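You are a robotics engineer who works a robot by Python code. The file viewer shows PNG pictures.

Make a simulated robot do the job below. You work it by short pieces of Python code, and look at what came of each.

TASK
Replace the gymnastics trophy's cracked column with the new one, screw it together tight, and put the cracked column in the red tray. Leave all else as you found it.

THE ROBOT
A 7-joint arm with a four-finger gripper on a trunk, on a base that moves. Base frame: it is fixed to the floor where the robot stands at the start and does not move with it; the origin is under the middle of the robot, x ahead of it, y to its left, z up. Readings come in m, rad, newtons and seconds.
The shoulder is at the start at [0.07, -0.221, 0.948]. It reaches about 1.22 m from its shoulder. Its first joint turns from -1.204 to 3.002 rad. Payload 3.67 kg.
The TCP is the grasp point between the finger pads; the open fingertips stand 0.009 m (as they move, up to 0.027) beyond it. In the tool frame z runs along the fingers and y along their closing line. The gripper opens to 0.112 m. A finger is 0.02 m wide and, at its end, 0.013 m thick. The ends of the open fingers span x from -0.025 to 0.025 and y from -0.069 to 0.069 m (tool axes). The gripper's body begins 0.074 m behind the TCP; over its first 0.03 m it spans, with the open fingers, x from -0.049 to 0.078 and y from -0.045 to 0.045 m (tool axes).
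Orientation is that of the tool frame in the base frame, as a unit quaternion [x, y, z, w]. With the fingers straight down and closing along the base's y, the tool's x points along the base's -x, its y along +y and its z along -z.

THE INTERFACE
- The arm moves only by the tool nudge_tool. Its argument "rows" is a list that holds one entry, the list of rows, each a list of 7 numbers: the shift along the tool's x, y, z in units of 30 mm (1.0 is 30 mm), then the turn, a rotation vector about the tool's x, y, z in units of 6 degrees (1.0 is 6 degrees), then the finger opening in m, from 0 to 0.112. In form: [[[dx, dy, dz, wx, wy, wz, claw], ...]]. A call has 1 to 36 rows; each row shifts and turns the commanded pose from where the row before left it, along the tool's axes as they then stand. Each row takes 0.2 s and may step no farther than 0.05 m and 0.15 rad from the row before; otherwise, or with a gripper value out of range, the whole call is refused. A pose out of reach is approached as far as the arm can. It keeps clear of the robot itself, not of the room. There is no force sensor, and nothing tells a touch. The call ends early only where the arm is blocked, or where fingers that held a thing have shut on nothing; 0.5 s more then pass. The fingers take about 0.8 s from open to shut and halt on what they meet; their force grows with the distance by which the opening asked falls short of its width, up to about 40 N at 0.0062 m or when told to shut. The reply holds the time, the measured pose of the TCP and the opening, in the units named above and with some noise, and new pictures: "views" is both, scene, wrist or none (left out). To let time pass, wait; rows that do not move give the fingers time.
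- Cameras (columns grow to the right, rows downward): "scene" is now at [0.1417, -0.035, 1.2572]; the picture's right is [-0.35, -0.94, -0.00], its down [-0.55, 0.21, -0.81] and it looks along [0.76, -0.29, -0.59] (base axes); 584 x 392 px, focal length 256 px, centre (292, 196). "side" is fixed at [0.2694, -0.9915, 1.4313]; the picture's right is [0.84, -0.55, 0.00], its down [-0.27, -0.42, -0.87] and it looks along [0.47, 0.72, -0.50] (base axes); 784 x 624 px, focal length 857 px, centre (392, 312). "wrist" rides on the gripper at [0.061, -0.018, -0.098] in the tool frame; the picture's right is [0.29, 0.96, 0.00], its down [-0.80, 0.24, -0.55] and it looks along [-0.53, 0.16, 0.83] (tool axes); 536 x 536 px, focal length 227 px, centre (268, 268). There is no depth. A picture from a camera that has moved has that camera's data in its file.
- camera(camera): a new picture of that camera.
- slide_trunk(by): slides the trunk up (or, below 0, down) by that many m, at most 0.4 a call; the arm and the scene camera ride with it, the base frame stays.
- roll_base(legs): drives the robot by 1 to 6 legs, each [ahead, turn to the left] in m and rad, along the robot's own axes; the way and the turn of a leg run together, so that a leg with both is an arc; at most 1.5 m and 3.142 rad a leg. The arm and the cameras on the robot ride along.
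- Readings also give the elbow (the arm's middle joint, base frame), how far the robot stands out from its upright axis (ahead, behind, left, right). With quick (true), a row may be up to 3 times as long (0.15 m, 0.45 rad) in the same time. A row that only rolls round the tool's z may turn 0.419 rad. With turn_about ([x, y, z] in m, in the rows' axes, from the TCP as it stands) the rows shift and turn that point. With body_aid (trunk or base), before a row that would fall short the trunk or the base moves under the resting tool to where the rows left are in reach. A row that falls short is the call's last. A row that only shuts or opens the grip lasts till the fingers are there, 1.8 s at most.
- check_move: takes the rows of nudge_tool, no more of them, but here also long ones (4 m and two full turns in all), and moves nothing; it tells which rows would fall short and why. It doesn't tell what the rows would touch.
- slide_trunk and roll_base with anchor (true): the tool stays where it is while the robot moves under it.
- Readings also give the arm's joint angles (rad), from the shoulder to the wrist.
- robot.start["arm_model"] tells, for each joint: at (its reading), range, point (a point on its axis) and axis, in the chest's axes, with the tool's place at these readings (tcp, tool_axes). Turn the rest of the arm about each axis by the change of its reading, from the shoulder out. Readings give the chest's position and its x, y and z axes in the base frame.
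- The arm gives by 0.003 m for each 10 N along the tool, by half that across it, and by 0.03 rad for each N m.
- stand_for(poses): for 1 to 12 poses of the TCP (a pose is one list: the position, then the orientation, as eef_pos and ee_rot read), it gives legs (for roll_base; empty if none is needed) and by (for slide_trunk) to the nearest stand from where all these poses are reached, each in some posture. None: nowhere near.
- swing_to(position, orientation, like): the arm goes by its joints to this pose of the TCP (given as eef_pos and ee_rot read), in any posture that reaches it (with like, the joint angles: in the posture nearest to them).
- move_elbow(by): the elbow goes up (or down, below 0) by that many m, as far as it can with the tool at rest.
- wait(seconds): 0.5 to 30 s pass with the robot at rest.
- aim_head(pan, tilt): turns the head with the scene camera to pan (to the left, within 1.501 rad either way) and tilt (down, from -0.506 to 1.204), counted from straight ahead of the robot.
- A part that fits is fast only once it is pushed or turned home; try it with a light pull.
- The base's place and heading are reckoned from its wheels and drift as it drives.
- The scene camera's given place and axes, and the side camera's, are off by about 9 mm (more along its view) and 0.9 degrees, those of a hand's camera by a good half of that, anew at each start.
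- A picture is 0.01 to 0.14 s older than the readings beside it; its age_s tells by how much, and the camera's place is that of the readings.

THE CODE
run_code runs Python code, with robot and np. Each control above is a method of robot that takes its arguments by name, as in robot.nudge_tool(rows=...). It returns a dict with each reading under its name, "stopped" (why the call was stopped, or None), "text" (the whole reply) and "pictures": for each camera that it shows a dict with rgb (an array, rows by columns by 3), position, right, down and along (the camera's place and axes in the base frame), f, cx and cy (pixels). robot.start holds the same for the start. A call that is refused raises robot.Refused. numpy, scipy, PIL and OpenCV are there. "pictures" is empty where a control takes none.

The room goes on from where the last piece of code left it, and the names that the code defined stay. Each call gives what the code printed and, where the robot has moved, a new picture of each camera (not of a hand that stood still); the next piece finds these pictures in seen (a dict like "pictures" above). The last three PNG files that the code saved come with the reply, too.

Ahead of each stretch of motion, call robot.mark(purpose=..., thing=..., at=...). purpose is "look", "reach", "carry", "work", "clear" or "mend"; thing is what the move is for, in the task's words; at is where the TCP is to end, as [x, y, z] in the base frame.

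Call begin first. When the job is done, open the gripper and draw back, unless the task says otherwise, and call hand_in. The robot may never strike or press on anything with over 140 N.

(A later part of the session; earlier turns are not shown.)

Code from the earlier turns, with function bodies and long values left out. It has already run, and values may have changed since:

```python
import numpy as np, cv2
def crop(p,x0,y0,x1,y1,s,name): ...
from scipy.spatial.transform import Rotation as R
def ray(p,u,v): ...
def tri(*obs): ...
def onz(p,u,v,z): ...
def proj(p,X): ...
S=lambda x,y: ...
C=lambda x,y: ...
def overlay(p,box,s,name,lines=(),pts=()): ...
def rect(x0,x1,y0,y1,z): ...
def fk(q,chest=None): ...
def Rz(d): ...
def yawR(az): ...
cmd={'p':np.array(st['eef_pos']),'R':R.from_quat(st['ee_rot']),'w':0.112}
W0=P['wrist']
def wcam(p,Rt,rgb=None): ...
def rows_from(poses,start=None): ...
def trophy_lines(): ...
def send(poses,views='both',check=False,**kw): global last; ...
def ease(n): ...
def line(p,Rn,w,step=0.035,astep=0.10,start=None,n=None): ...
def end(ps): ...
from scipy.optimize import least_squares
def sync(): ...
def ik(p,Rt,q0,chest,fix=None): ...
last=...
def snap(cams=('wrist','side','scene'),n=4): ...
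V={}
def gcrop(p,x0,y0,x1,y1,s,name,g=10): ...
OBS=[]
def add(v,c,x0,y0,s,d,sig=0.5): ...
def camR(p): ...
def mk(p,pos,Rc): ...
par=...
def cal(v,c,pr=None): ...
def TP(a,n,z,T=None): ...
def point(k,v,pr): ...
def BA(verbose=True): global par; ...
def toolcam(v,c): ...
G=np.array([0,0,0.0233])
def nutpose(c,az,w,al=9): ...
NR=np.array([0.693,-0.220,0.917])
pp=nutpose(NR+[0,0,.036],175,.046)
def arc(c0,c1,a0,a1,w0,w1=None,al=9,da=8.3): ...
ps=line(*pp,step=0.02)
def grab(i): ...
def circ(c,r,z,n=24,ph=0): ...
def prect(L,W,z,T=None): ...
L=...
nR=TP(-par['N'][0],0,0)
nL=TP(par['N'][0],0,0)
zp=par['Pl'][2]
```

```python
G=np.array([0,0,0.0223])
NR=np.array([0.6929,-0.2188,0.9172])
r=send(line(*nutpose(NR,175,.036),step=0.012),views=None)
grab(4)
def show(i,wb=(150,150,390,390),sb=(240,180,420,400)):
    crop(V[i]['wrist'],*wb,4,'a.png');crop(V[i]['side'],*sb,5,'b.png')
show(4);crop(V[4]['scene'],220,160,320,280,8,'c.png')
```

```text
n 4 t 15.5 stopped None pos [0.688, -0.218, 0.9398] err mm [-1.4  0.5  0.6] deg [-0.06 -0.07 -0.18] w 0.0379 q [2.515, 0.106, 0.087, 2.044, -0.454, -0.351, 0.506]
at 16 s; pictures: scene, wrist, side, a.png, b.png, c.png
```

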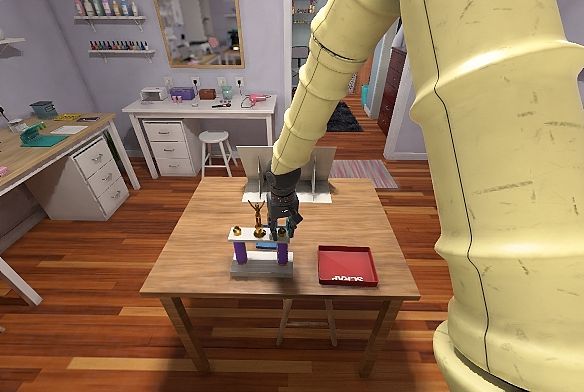

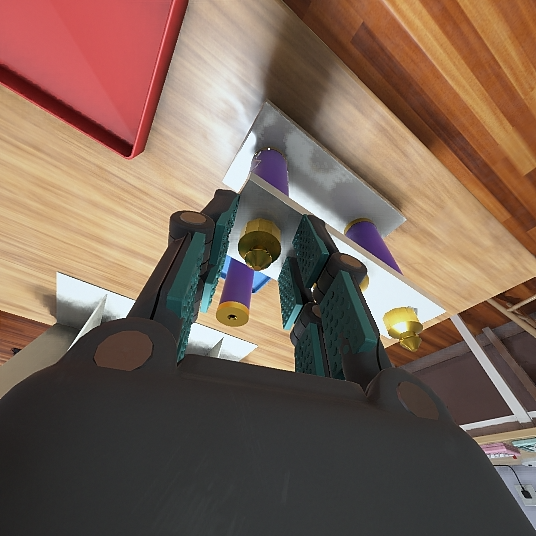

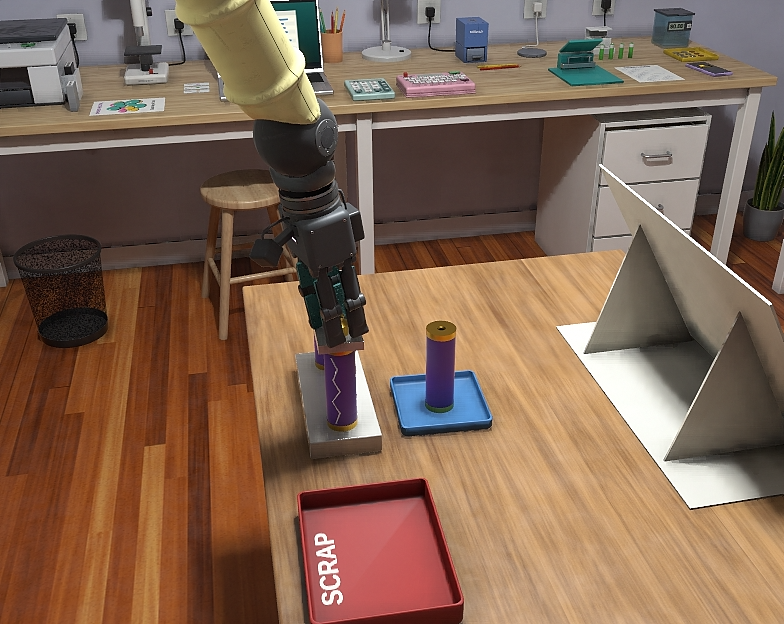

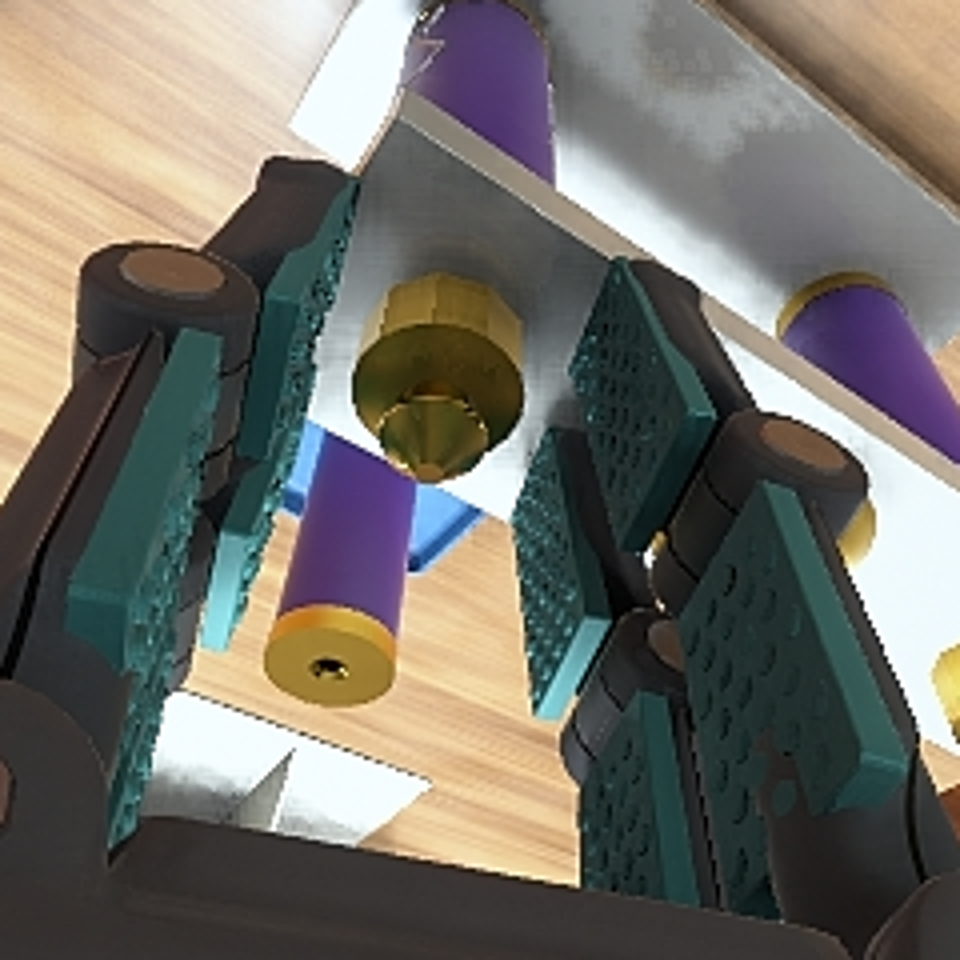

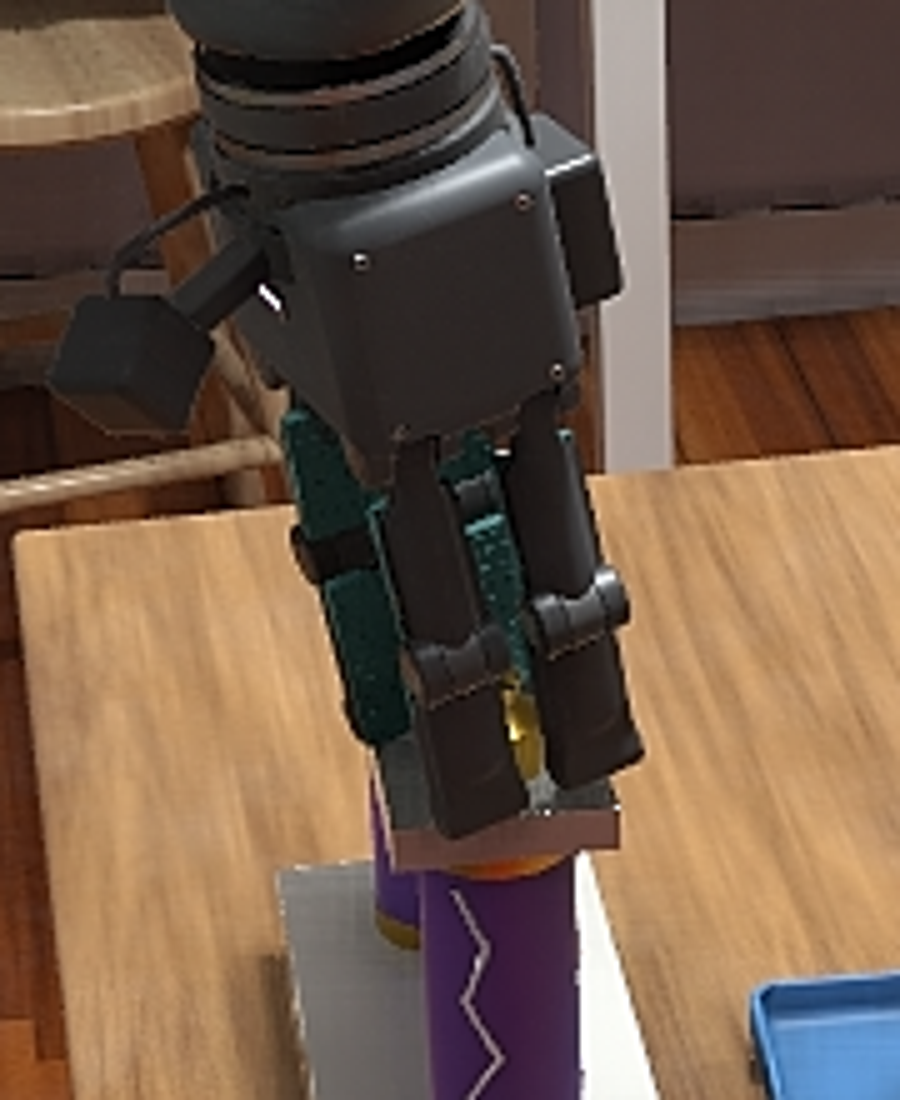

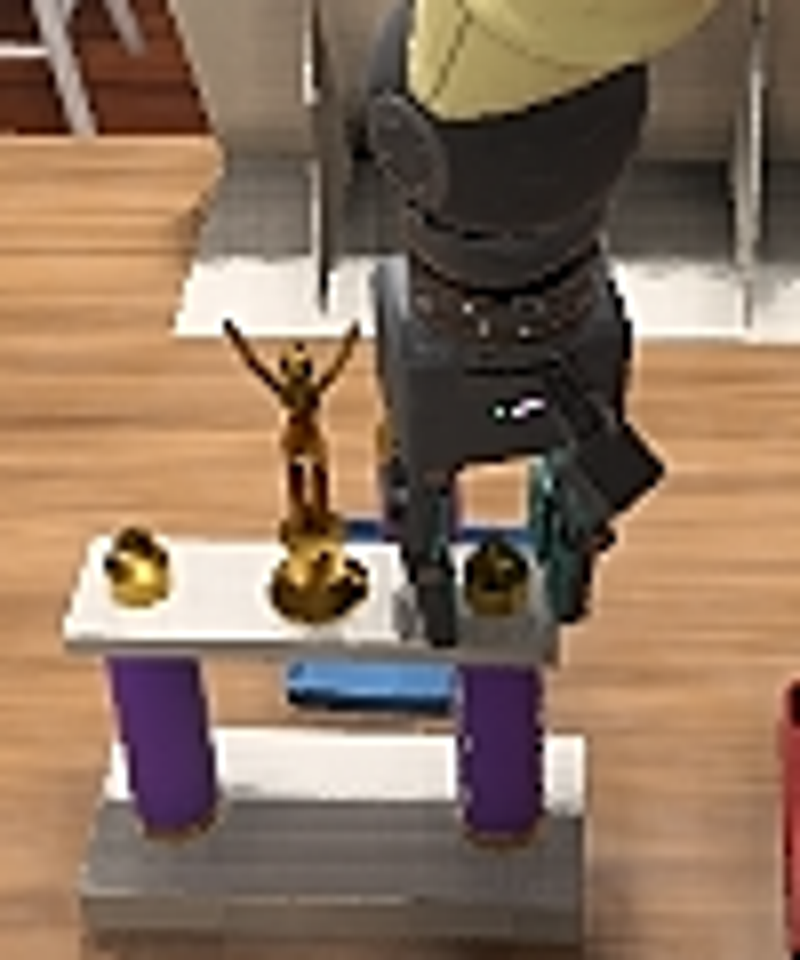

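```python
robot.mark(purpose='work',thing='unscrew the right nut',at=nutpose(NR,320,0)[0].tolist())
r=send([nutpose(NR,175,.016)]+arc(NR,NR+[0,0,.0002],175,200,.016),views=None)
grab(5);show(5,sb=(240,200,420,470))
```

```text
n 6 t 17.3 stopped None pos [0.6884, -0.2211, 0.941] err mm [-1.2 -1.1  1.6] deg [-0.26  0.34  0.09] w 0.0237 q [2.499, 0.258, 0.164, 2.037, -0.658, -0.415, 0.206]
at 17 s; pictures: scene, wrist, side, a.png, b.png
```

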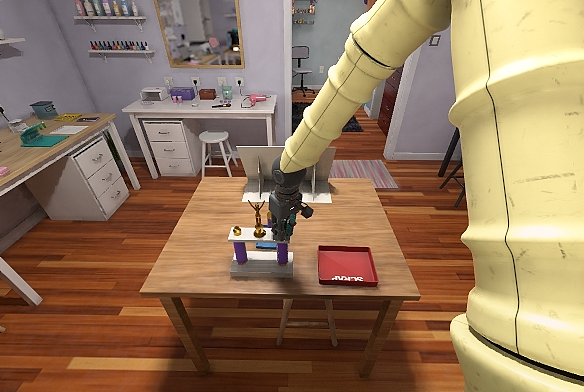

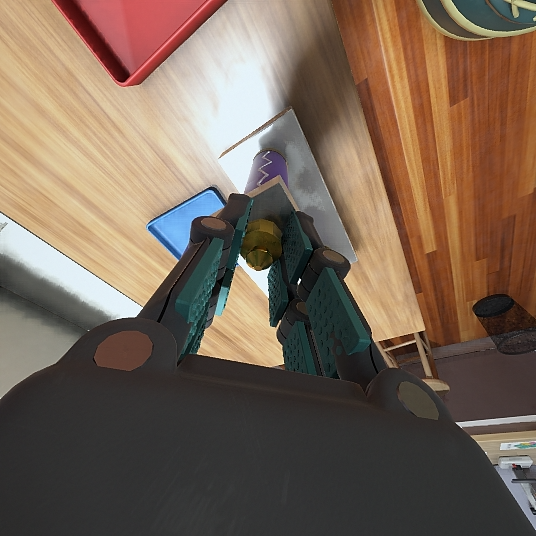

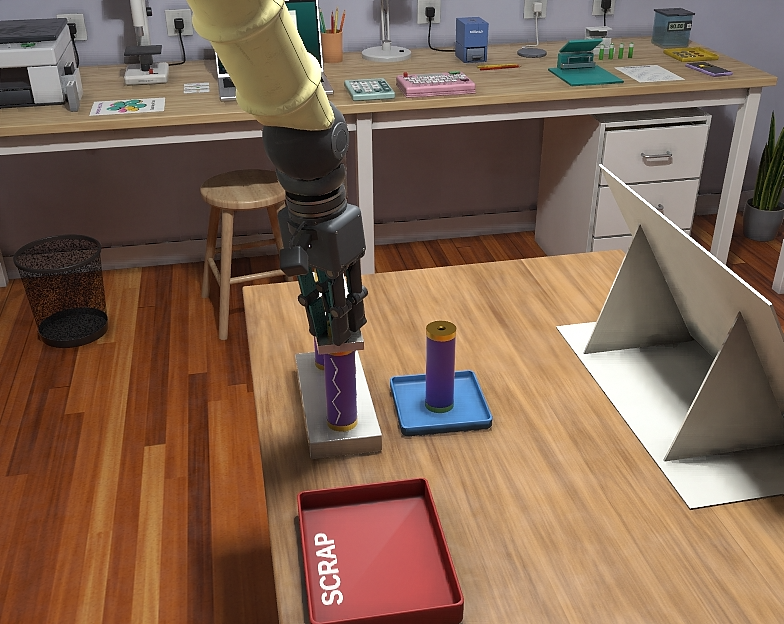

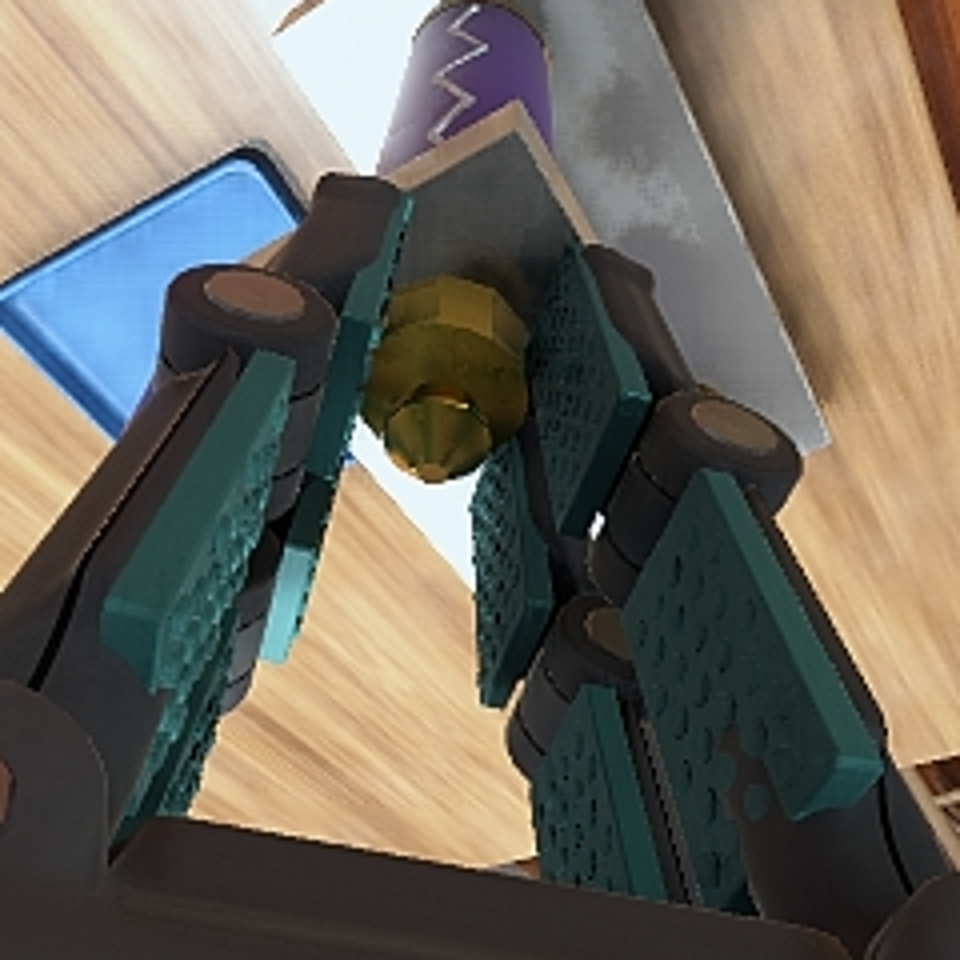

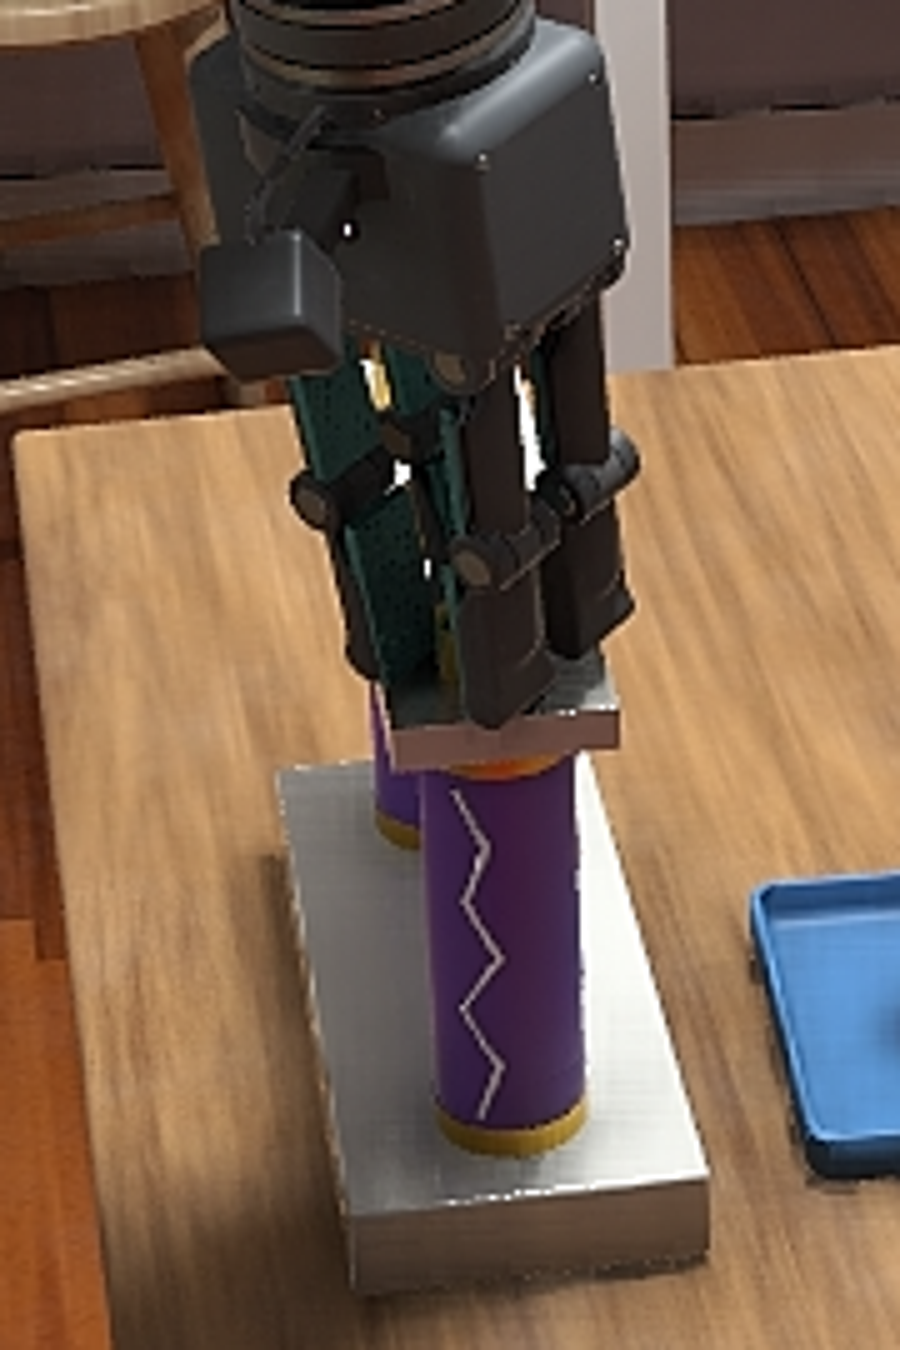

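```python
def mount():
    ks=[v for v in V if 'p' in V[v]]
    return np.mean([V[v]['R'].inv().apply(V[v]['wrist']['position']-V[v]['p']) for v in ks],0),R.from_quat([(V[v]['R'].inv()*camR(V[v]['wrist'])).as_quat() for v in ks]).mean()
def est(i):
    t,Rm=mount();w=V[i]['wrist'];Rt=camR(w)*Rm.inv();pc=w['position']-Rt.apply(t);pf=fk(last['joint angles'])[0]
    c=V[i]['cmd'];print('err mm read',((V[i]['p']-c['p'])*1e3).round(1),'cam',((pc-c['p'])*1e3).round(1),'fk',((pf-c['p'])*1e3).round(1),'rot cam',np.degrees((Rt*c['R'].inv()).as_rotvec()).round(2))
    V[i]['pc']=pc;V[i]['Rc']=Rt
def shift(i,ref=2,boxes=((303,434,322,462),(370,427,388,455),(290,348,308,368))):
    out=[]
    for x0,y0,x1,y1 in boxes:
        f=lambda v:cv2.resize(cv2.GaussianBlur((V[v]['side']['rgb'][...,2].astype(np.float32)/(V[v]['side']['rgb'].astype(np.float32).sum(2)+20))[y0-8:y1+8,x0-8:x1+8],(0,0),.7),None,fx=8,fy=8,interpolation=cv2.INTER_CUBIC)
        m=cv2.matchTemplate(f(i),f(ref)[64:-64,64:-64],cv2.TM_CCOEFF_NORMED);_,sc,_,l=cv2.minMaxLoc(m);out.append(((l[0]-64)/8,(l[1]-64)/8,round(sc,2)))
    print('base shift px',out)
est(5);shift(5)
r=send(arc(NR+[0,0,.0002],NR+[0,0,.0008],200,322,.016),views=None)
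grab(6);est(6);shift(6);show(6,sb=(260,200,440,470));crop(V[6]['scene'],220,160,320,280,8,'c.png')
```

```text
err mm read [-1.2 -1.1  1.6] cam [-1.6 -0.7  1.2] fk [-0.  -1.3  0.1] rot cam [-0.3   0.33  0.07]
base shift px [(0.0, 0.125, 0.94), (0.0, 0.0, 1.0), (0.0, 0.0, 1.0)]
n 16 t 20.7 stopped None pos [0.6944, -0.2216, 0.9418] err mm [-1.2 -0.7  1.8] deg [-0.17 -0.2  -0.4 ] w 0.0237 q [2.227, 0.679, 0.649, 1.874, -0.993, -1.037, -1.719]
err mm read [-1.2 -0.7  1.8] cam [ 1.2 -3.   0.8] fk [ 0.3 -1.4  0.6] rot cam [-0.17 -0.25 -0.33]
base shift px [(-0.25, -0.125, 0.87), (-0.125, -0.25, 0.99), (0.0, 0.0, 1.0)]
at 21 s; pictures: scene, wrist, side, a.png, b.png, c.png
```

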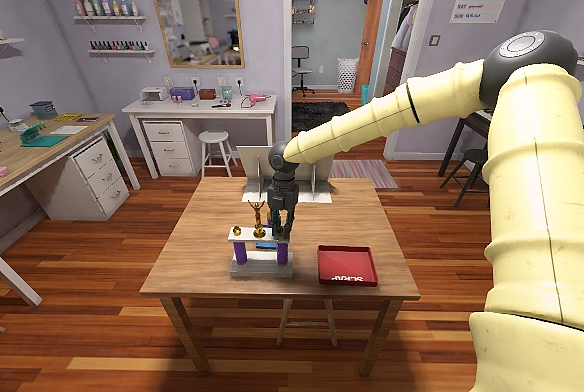

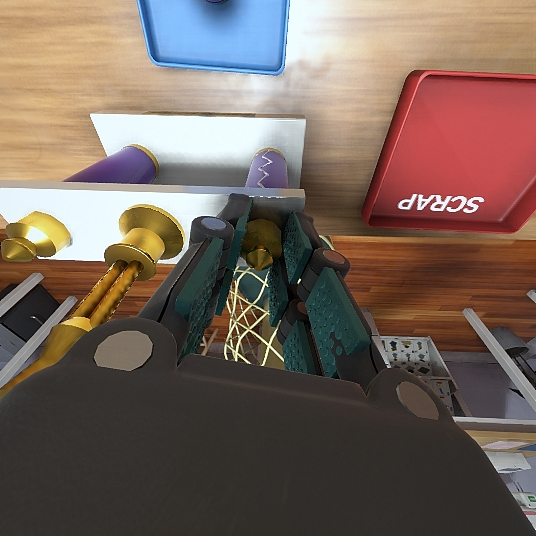

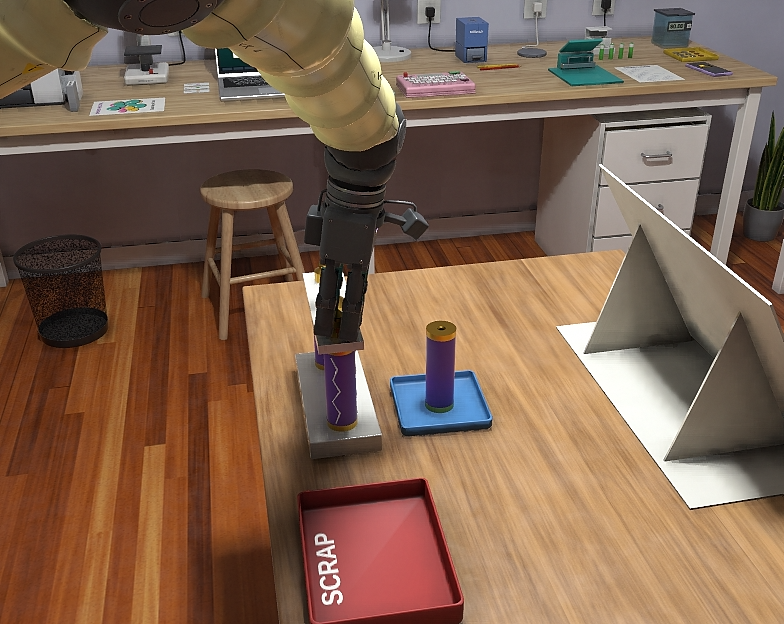

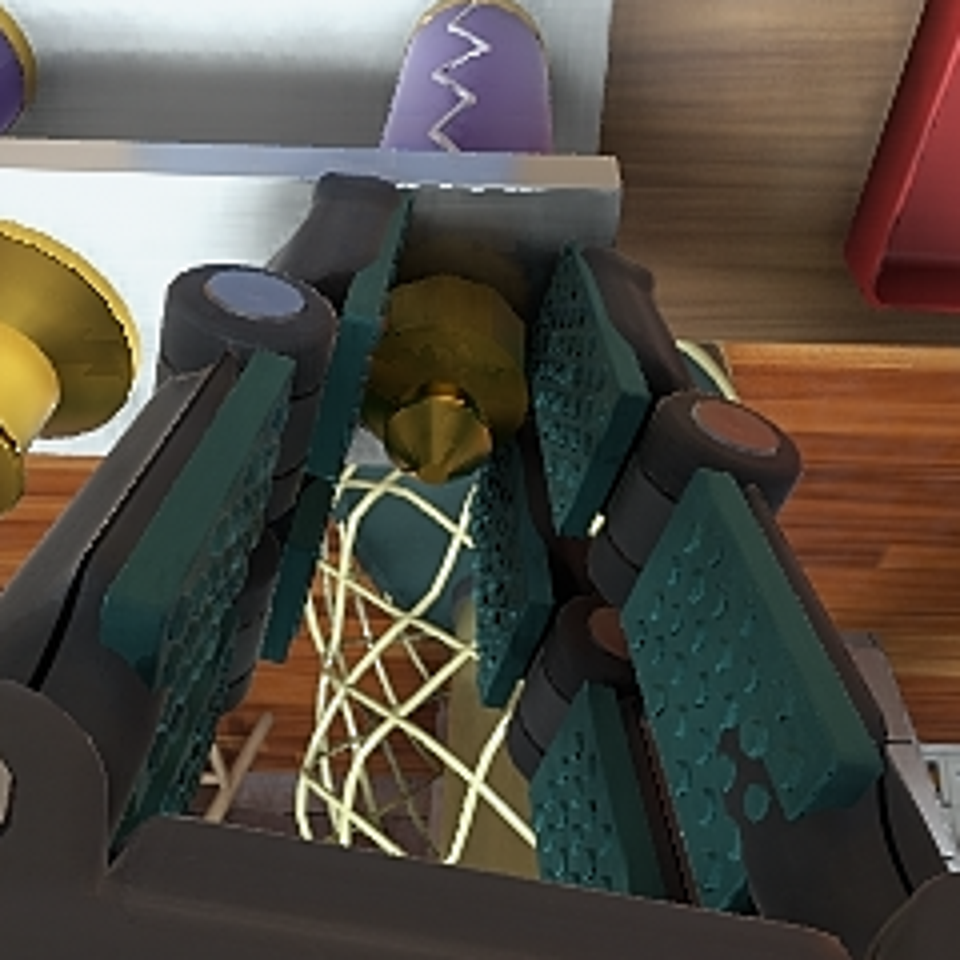

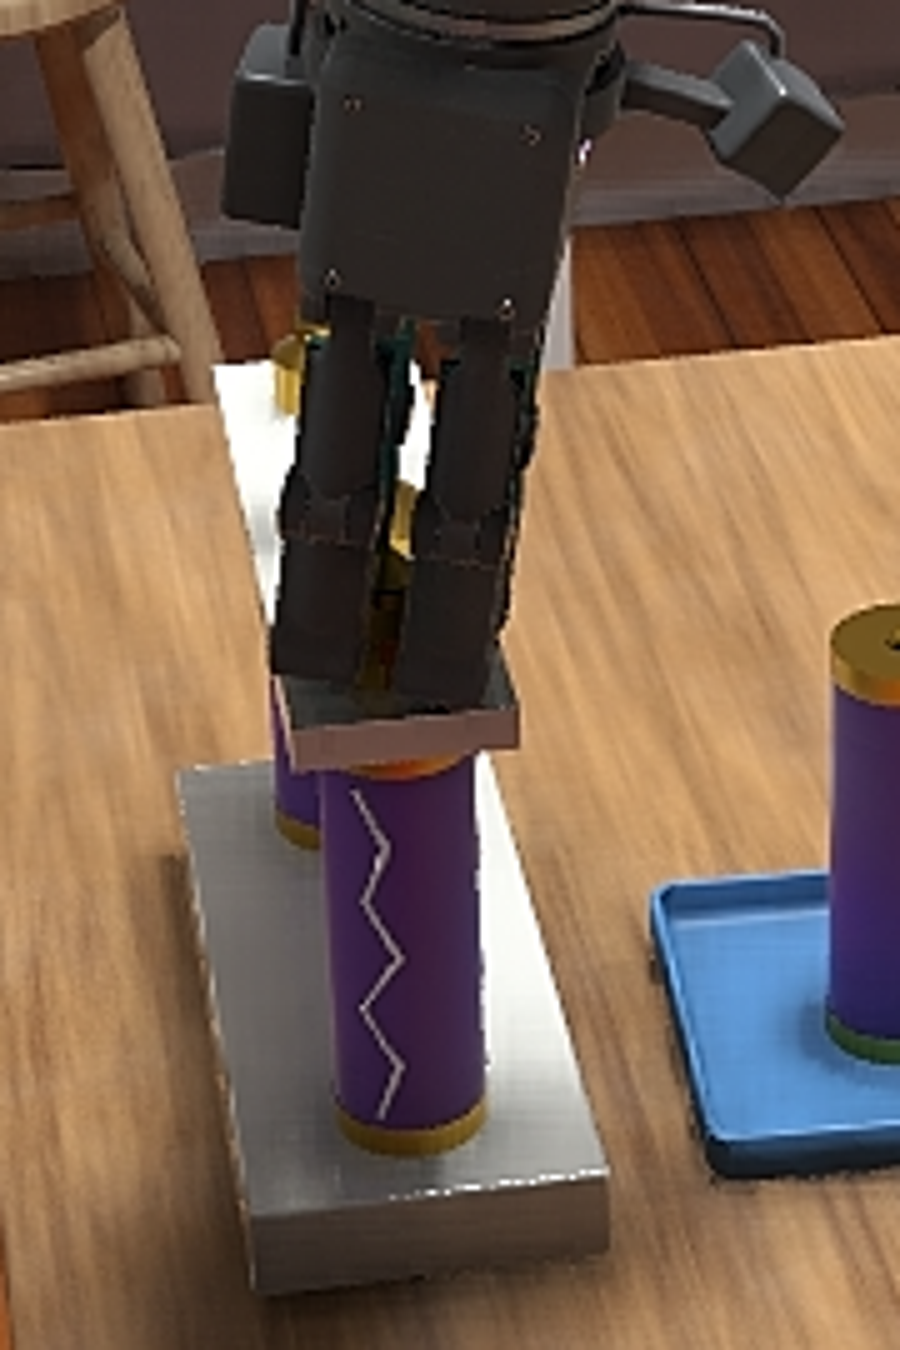

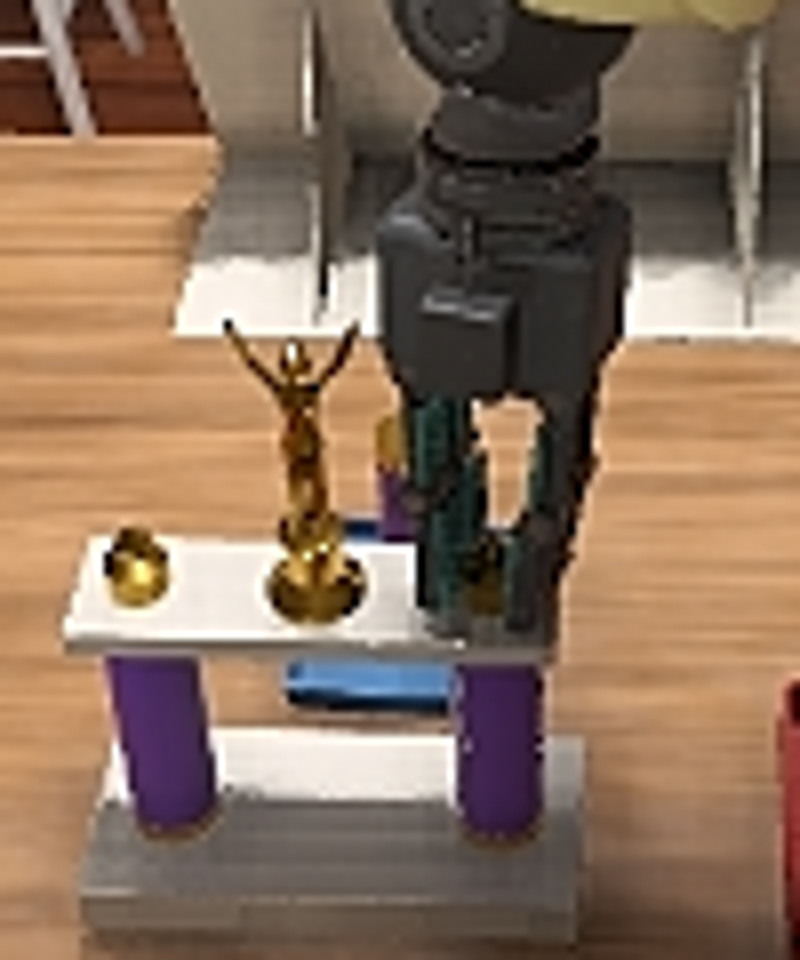

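```python
MT=np.array([0.0606,-0.0184,-0.098]);MR=mount()[1]
def usecam(i):
    w=V[i]['wrist'];V[i].setdefault('pr',V[i]['p']);V[i].setdefault('Rr',V[i]['R'])
    V[i]['R']=camR(w)*MR.inv();V[i]['p']=w['position']-V[i]['R'].apply(MT)
for i in V:
    usecam(i);print(i,((V[i]['p']-V[i]['pr'])*1e3).round(1),((V[i]['p']-V[i]['cmd']['p'])*1e3).round(1) if 'cmd' in V[i] else '')
crop(V[6]['wrist'],0,90,330,290,4,'a.png');crop(V[4]['wrist'],210,85,460,365,4,'b.png');crop(V[6]['wrist'],350,50,536,250,5,'c.png')
```

```text
0 [ 0.6 -1.6 -0.1] 
1 [ 1.  -1.5  1.3] 
2 [ 0.9 -1.4 -0.1] 
3 [ 2.7 -1.5  0.9] [ 2.6 -1.3 -0.6]
4 [ 2.2 -1.1  0.6] [ 0.8 -0.6  1.2]
5 [ 1.4 -0.2  0.2] [ 0.2 -1.3  1.8]
6 [ 2.4 -0.9 -0.6] [ 1.1 -1.5  1.2]
at 21 s; pictures: a.png, b.png, c.png
```

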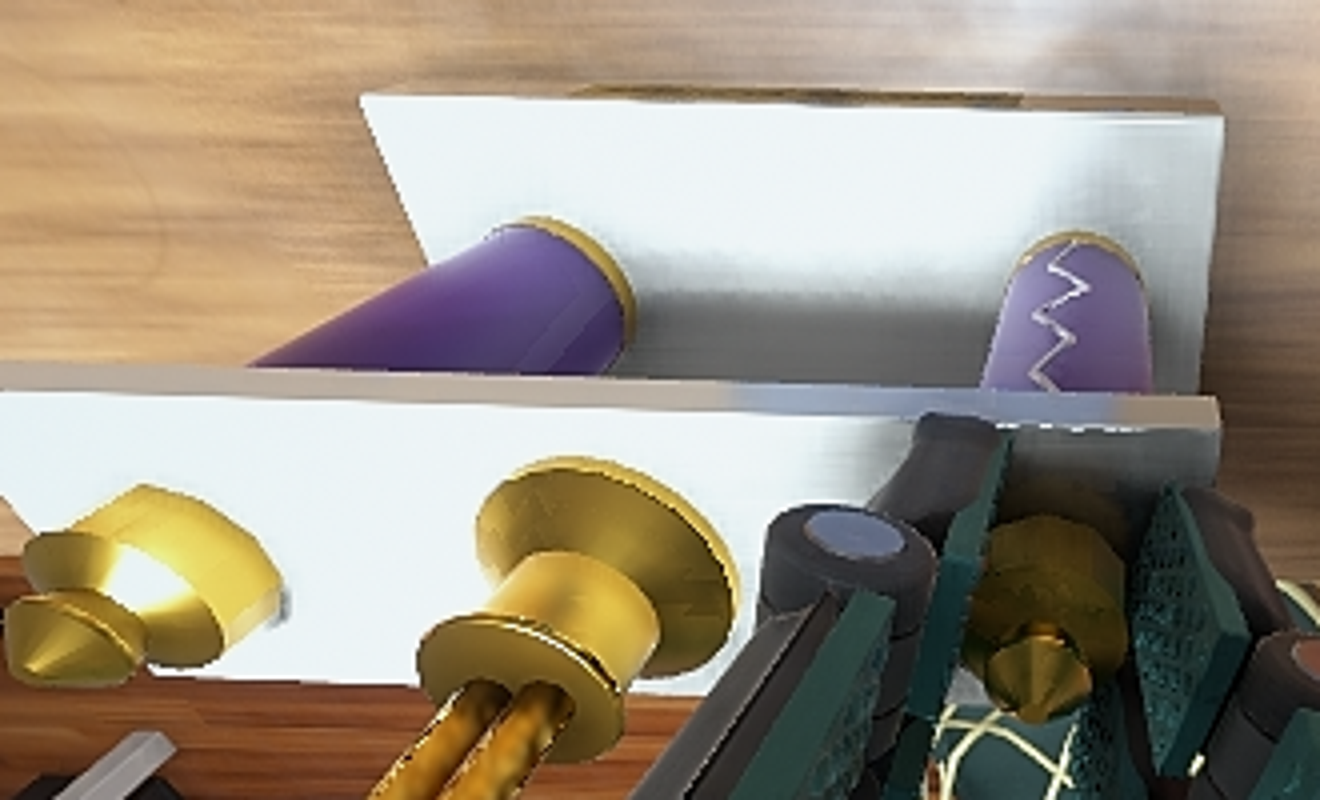

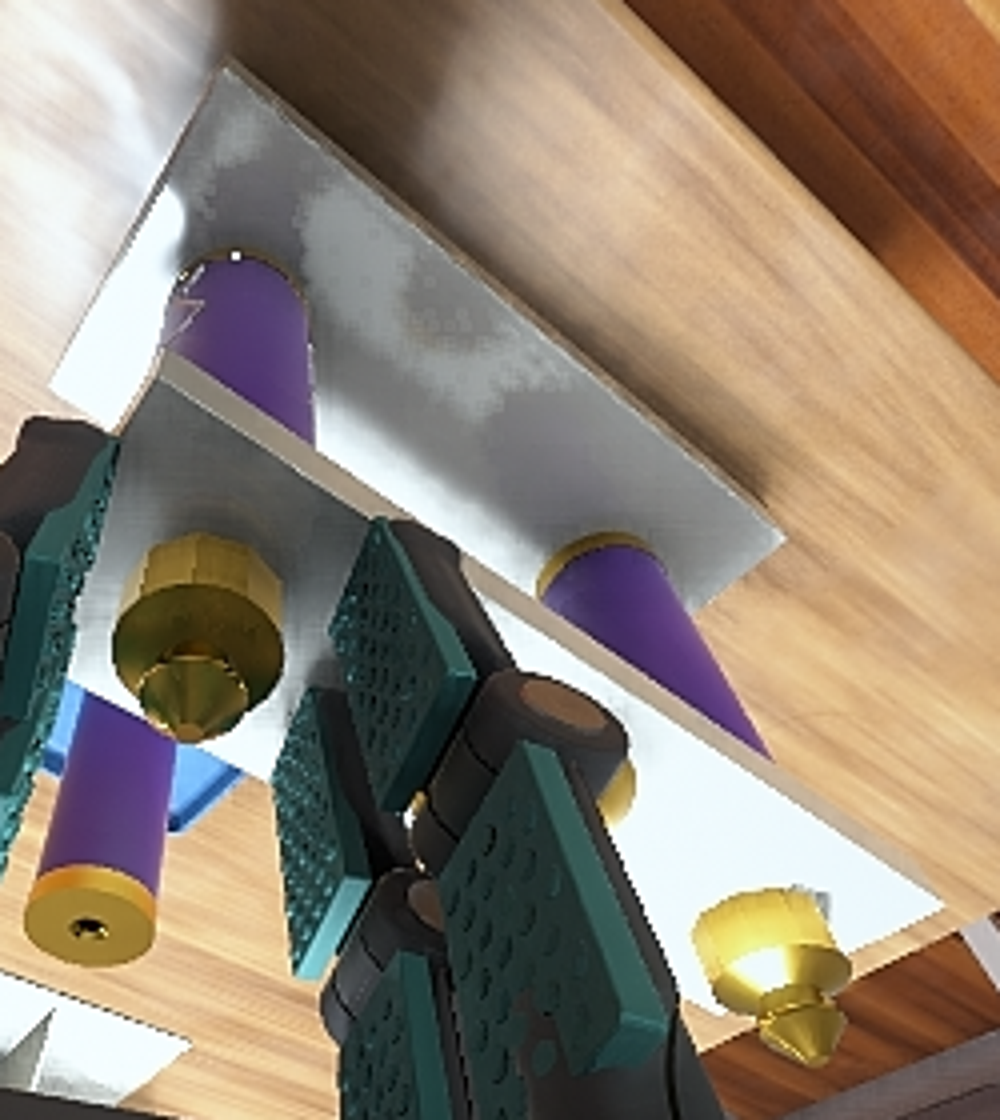

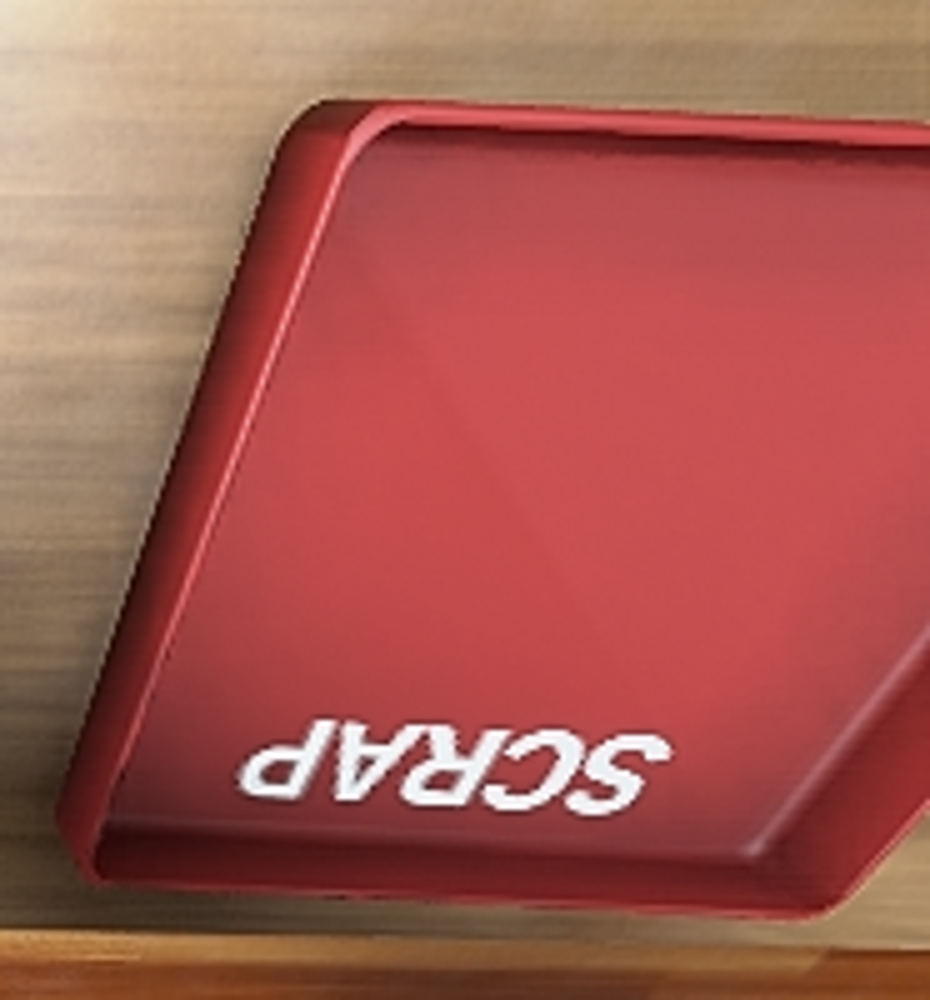

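```python
add(6,'wrist',0,90,4,{('bt',1,1):(360,95),('bt',-1,1):(1224,116),('pt',-1,1):(1221,431),('pb',-1,1):(1215,396),('nut',1):(26,676),('pad',1,2):(1172,484),('pad',-1,2):(1013,436)})
add(6,'wrist',350,50,5,{'P':(326,720),'R':(474,725),'S':(660,752)},0.7)
add(4,'wrist',210,85,4,{('bt',-1,-1):(226,64),('bt',-1,1):(49,386),('bt',1,-1):(788,540),('pt',-1,-1):(159,377),('pb',-1,-1):(164,347),('pt',1,-1):(944,906),('nut',-1):(188,732),('nut',1):(820,1060),'new':(89,929),('pad',1,2):(375,518),('pad',1,1):(328,629),('pad',1,-1):(308,689),('pad',1,-2):(271,778),('pad',-1,2):(120,439)})
for i in V:
    usecam(i);V[i]['pc']=V[i]['p'];V[i]['p']=(V[i]['pc']+V[i]['pr'])/2;V[i]['R']=R.from_quat([V[i]['R'].as_quat(),V[i]['Rr'].as_quat()]).mean()
def tool(v,pr=None):
    pr=pr or par;e=pr.get(('v',v),np.zeros(6));return V[v]['p']+e[:3],R.from_rotvec(e[3:])*V[v]['R']
def WT(rgb=None,pr=None):
    d=(pr or par)['wrist'];return mk(dict(W0,rgb=rgb),MT+MR.apply(d[:3]),MR*R.from_rotvec(d[3:]))
def cal(v,c,pr=None):
    pr=pr or par;p=V[v][c];d=pr[c]
    if c=='wrist':
        t,Rt=tool(v,pr);return mk(p,t+Rt.apply(MT+MR.apply(d[:3])),Rt*MR*R.from_rotvec(d[3:]))
    Rc=camR(p);return mk(p,p['position']+Rc.apply(d[:3]),Rc*R.from_rotvec(d[3:]))
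_point=point
def point(k,v,pr):
    if not isinstance(k,str) and k[0]=='pad':
        g=pr[('tip',v)];t,Rt=tool(v,pr);return t+Rt.apply([np.sign(k[2])*pr['padx'][abs(k[2])-1],k[1]*(V[v]['w']/2+g[1]),g[0]])
    if not isinstance(k,str) and k[0]=='scr':
        s=pr['scr'];t,Rt=tool(v,pr);return t+Rt.apply([k[1]*s[0],k[2]*s[1],s[2+k[3]]])
    return _point(k,v,pr)
par['scr']=np.array([.019,.042,-.0875,-.129])
add(0,'side',90,250,3,{('scr',1,-1,1):(476,489),('scr',-1,-1,1):(666,419),('scr',1,-1,0):(497,673),('scr',-1,-1,0):(678,600)})
add(2,'side',230,120,5,{('scr',1,-1,1):(428,348),('scr',-1,-1,1):(624,313),('scr',1,-1,0):(441,559),('scr',-1,-1,0):(631,524)})
add(3,'side',230,120,4,{('scr',1,-1,1):(325,322),('scr',-1,-1,1):(458,272),('scr',1,-1,0):(358,467),('scr',-1,-1,0):(486,418)})
add(4,'side',240,180,5,{('scr',1,-1,1):(361,261),('scr',-1,-1,1):(524,201),('scr',1,-1,0):(401,432),('scr',-1,-1,0):(557,372)})
add(6,'side',260,200,5,{('scr',1,1,1):(531,133),('scr',-1,1,1):(353,103),('scr',1,1,0):(505,310),('scr',-1,1,0):(332,279)})
def BA(verbose=True):
    global par
    for v,c,k,u,w,s in OBS:
        if isinstance(k,str) and k not in par: par[k]=tri(*[(V[o[0]][o[1]],o[3],o[4]) for o in OBS if o[2]==k])[0]
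        if k[0]=='pad': par.setdefault(('tip',v),np.array([.02,0]))
        if c=='wrist': par.setdefault(('v',v),np.zeros(6))
    keys=list(par);sz=np.cumsum([0]+[len(par[k]) for k in keys])
    un=lambda x:{k:x[sz[i]:sz[i+1]] for i,k in enumerate(keys)}
    def f(x):
        pr=un(x);cs={};e=[]
        for v,c,k,u,w,s in OBS:
            if (v,c) not in cs: cs[v,c]=cal(v,c,pr)
            e+=list((proj(cs[v,c],point(k,v,pr))-[u,w])/s)
        for c,a,b in(('side',.008,.012),('scene',.008,.012),('wrist',.004,.007)): e+=list(pr[c]/([a]*3+[b]*3))
        e+=list((pr['padx']-[.005,.025])/.0005)
        for k in keys:
            if k[0]=='v' and not isinstance(k,str): e+=list(pr[k]/([.0007]*3+[.002]*3))
            if k[0]=='tip': e.append(pr[k][1]/.0005)
        e.append((pr[('tip',0)][0]-.009)/.0007)
        return np.array(e)
    s=least_squares(f,np.concatenate([par[k] for k in keys]),x_scale=1e-3,loss='soft_l1',f_scale=2,max_nfev=12);par=un(s.x)
    sd=un(np.sqrt(np.diag(np.linalg.inv(s.jac.T@s.jac))));e=f(s.x)
    print('rms',np.sqrt(np.mean(e**2)))
    for k in keys:
        if verbose: print(k,par[k].round(4),(sd[k]*1e3).round(1))
    for i,o in enumerate(OBS):
        if np.abs(e[2*i:2*i+2]).max()>2: print('out',o[:3],(e[2*i:2*i+2]*o[5]).round(1))
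BA()
nR=TP(-par['N'][0],0,0);nL=TP(par['N'][0],0,0);zp=par['Pl'][2];print(nR,nL,zp)
for v in(3,4,6):
    t,Rt=tool(v);print(v,'G',t+Rt.apply(G),'err',((t-V[v]['cmd']['p'])*1e3).round(1),np.degrees((Rt*V[v]['cmd']['R'].inv()).as_rotvec()).round(2))
```

```text
rms 0.690548882272609
side [ 0.0015 -0.0033 -0.0002  0.0064 -0.0059  0.0036] [1.5 1.8 2.4 1.6 1.5 1.3]
scene [ 0.0069 -0.005   0.0013 -0.0032  0.0021 -0.0018] [3.2 3.5 2.5 4.3 3.9 2.5]
wrist [ 0.0038  0.0003 -0.0033  0.0002  0.0044 -0.0029] [0.2 0.5 0.8 1.7 1.5 1.2]
T [ 0.7197 -0.1546  1.18  ] [0.5 0.5 1.8]
B [0.1043 0.0443 0.7758 0.7505] [0.3 0.2 1.1 1.3]
Pl [0.0949 0.0267 0.9081 0.8975] [0.3 0.2 1.  1. ]
N [0.0702 0.9403 0.9401] [0.3 1.  1.1]
padx [0.0053 0.0247] [0.1 0.1]
new [ 0.8375 -0.2299  0.8729] [1.  0.6 1.2]
tabL [0.7552 0.2236 0.7578] [ 5.8 14.2  8.3]
hL [ 0.7284 -0.1332  1.0394] [1.  1.1 1.1]
hR [ 0.711  -0.1748  1.04  ] [0.9 1.1 1.2]
('v', 2) [-0.0002  0.0006 -0.0007 -0.0002  0.0003 -0.0002] [0.4 0.4 0.5 1.4 1.3 1.4]
('tip', 2) [0.0126 0.0001] [0.9 0.2]
('tip', 0) [0.0084 0.0004] [0.8 0.3]
('v', 0) [-0.0002  0.0001 -0.0001 -0.0002 -0.0009  0.0001] [0.6 0.6 0.6 1.7 1.7 1.6]
tabR [ 0.4356 -0.5896  0.7516] [1.  1.4 4.8]
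r++ [ 0.7183 -0.367   0.7763] [1.1 0.9 1.7]
r-+ [ 0.6436 -0.5358  0.7771] [0.8 0.9 1.4]
P [ 0.5924 -0.3732  0.7524] [0.7 0.7 1.4]
R [ 0.5747 -0.4115  0.7504] [0.7 0.9 1.6]
S [ 0.5533 -0.4502  0.753 ] [0.7 0.7 1.4]
r+- [ 0.5847 -0.3085  0.7759] [0.8 0.9 1.8]
r-- [ 0.5118 -0.4788  0.7751] [0.8 1.  2.1]
('v', 1) [-0.0005 -0.     -0.0002 -0.0002  0.0008  0.0006] [0.6 0.6 0.7 1.8 1.8 1.9]
('v', 3) [-0.0006  0.0001  0.0003  0.0002  0.0001  0.0008] [0.4 0.4 0.4 1.5 1.4 1.6]
('tip', 3) [0.0254 0.0002] [0.9 0.2]
scr [ 0.019   0.042  -0.0879 -0.1301] [0.1 1.2 1.2 1.2]
('v', 6) [ 0.0002  0.0001 -0.0005 -0.0006 -0.0006 -0.0007] [0.5 0.4 0.4 1.5 1.5 1.5]
('tip', 6) [ 0.0243 -0.0001] [1.1 0.2]
('v', 4) [ 0.0006  0.     -0.0004 -0.0003  0.0003 -0.0001] [0.4 0.4 0.4 1.4 1.4 1.5]
('tip', 4) [ 0.0257 -0.0001] [0.9 0.2]
out (2, 'wrist', ('nut', -1)) [ 1.  -1.3]
out (2, 'wrist', 'R') [1.4 0.6]
out (2, 'scene', 'r-+') [-1.   0.6]
out (3, 'wrist', ('nut', -1)) [ 0.  -1.9]
out (6, 'wrist', 'R') [2.7 0.1]
out (4, 'wrist', ('nut', -1)) [0.3 1.3]
[ 0.69299411 -0.21947841  0.        ] [ 0.74644506 -0.08975241  0.        ] 0.9081408201666634
3 G [ 0.69349345 -0.22045185  0.95322075] err [ 0.6 -0.4 -0.8] [-0.04 -0.03 -0.18]
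4 G [ 0.6932257  -0.2188901   0.91766806] err [ 0.3 -0.1  0.5] [-0.06 -0.04 -0.16]
6 G [ 0.6931751  -0.21983074  0.91895835] err [ 0.2 -1.   1. ] [-0.2  -0.26 -0.4 ]
at 21 s; pictures: none, as the robot has not moved
```

```python
Z=lambda z:np.array([0,0,z])
NR=np.array([0.6929,-0.2193,0.9172])
def stroke(c,zprev,z0,z1,a0,a1,wg=.016,wo=.035,al=9):
    r=send([nutpose(c+Z(zprev),a1,wo,al)]+arc(c+Z(zprev),c+Z(z0),a1,a0,wo,al=al),views=None)
    if r['stopped'] or 'out of reach' in r['text']: print(r['text']);return r
    r=send([nutpose(c+Z(z0),a0,wg,al)]+arc(c+Z(z0),c+Z(z1),a0,a1,wg,al=al),views=None)
    if r['stopped'] or 'out of reach' in r['text']: print(r['text'])
    return r
def hold(w): return (cmd['p'].copy(),cmd['R'],w)
def stroke(c,z0,z1,a0,a1,wg=.016,wo=.035,al=9,afrom=None):
    cur=cmd['p']+cmd['R'].apply(G)
    r=send([hold(wo)]+arc(cur,c+Z(z0),a1 if afrom is None else afrom,a0,wo,al=al),views=None)
    if r['stopped'] or 'out of reach' in r['text']: print(r['text']);return r
    r=send([hold(wg)]+arc(c+Z(z0),c+Z(z1),a0,a1,wg,al=al),views=None)
    if r['stopped'] or 'out of reach' in r['text']: print(r['text'])
    return r
r=stroke(NR,.0012,.0032,172,322)
def grab(i):
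    V[i]=snap(n=3);V[i]['p']=np.array(last['eef_pos']);V[i]['R']=R.from_quat(last['ee_rot']);V[i]['w']=last['gripper_width'];V[i]['cmd']=dict(cmd)
    usecam(i);V[i]['pc']=V[i]['p'];V[i]['p']=(V[i]['pc']+V[i]['pr'])/2;V[i]['R']=R.from_quat([V[i]['R'].as_quat(),V[i]['Rr'].as_quat()]).mean()
    V[i]['q']=last['joint angles'];V[i]['pf']=fk(last['joint angles'])[0]
    print('view',i,'err',((V[i]['p']-cmd['p'])*1e3).round(1),'fk',((V[i]['pf']-cmd['p'])*1e3).round(1))
grab(7);shift(7);show(7,sb=(260,200,440,470))
```

```text
n 21 t 25.5 stopped None pos [0.6883, -0.2198, 0.9415] err mm [-1.1 -1.   1.1] deg [ 0.05 -0.21 -0.16] w 0.0346 q [2.517, 0.106, 0.087, 2.047, -0.473, -0.351, 0.576]
n 21 t 30.9 stopped None pos [0.6955, -0.2228, 0.9413] err mm [-0.1 -1.4 -1.1] deg [-0.23 -0.06 -0.28] w 0.0237 q [2.224, 0.684, 0.656, 1.874, -0.997, -1.044, -1.717]
view 7 err [ 0.5 -1.2 -1.2] fk [-1.3 -1.1 -0.8]
base shift px [(-0.125, -0.125, 0.87), (-0.125, -0.25, 0.99), (0.0, 0.0, 1.0)]
at 31 s; pictures: scene, wrist, side, a.png, b.png
```

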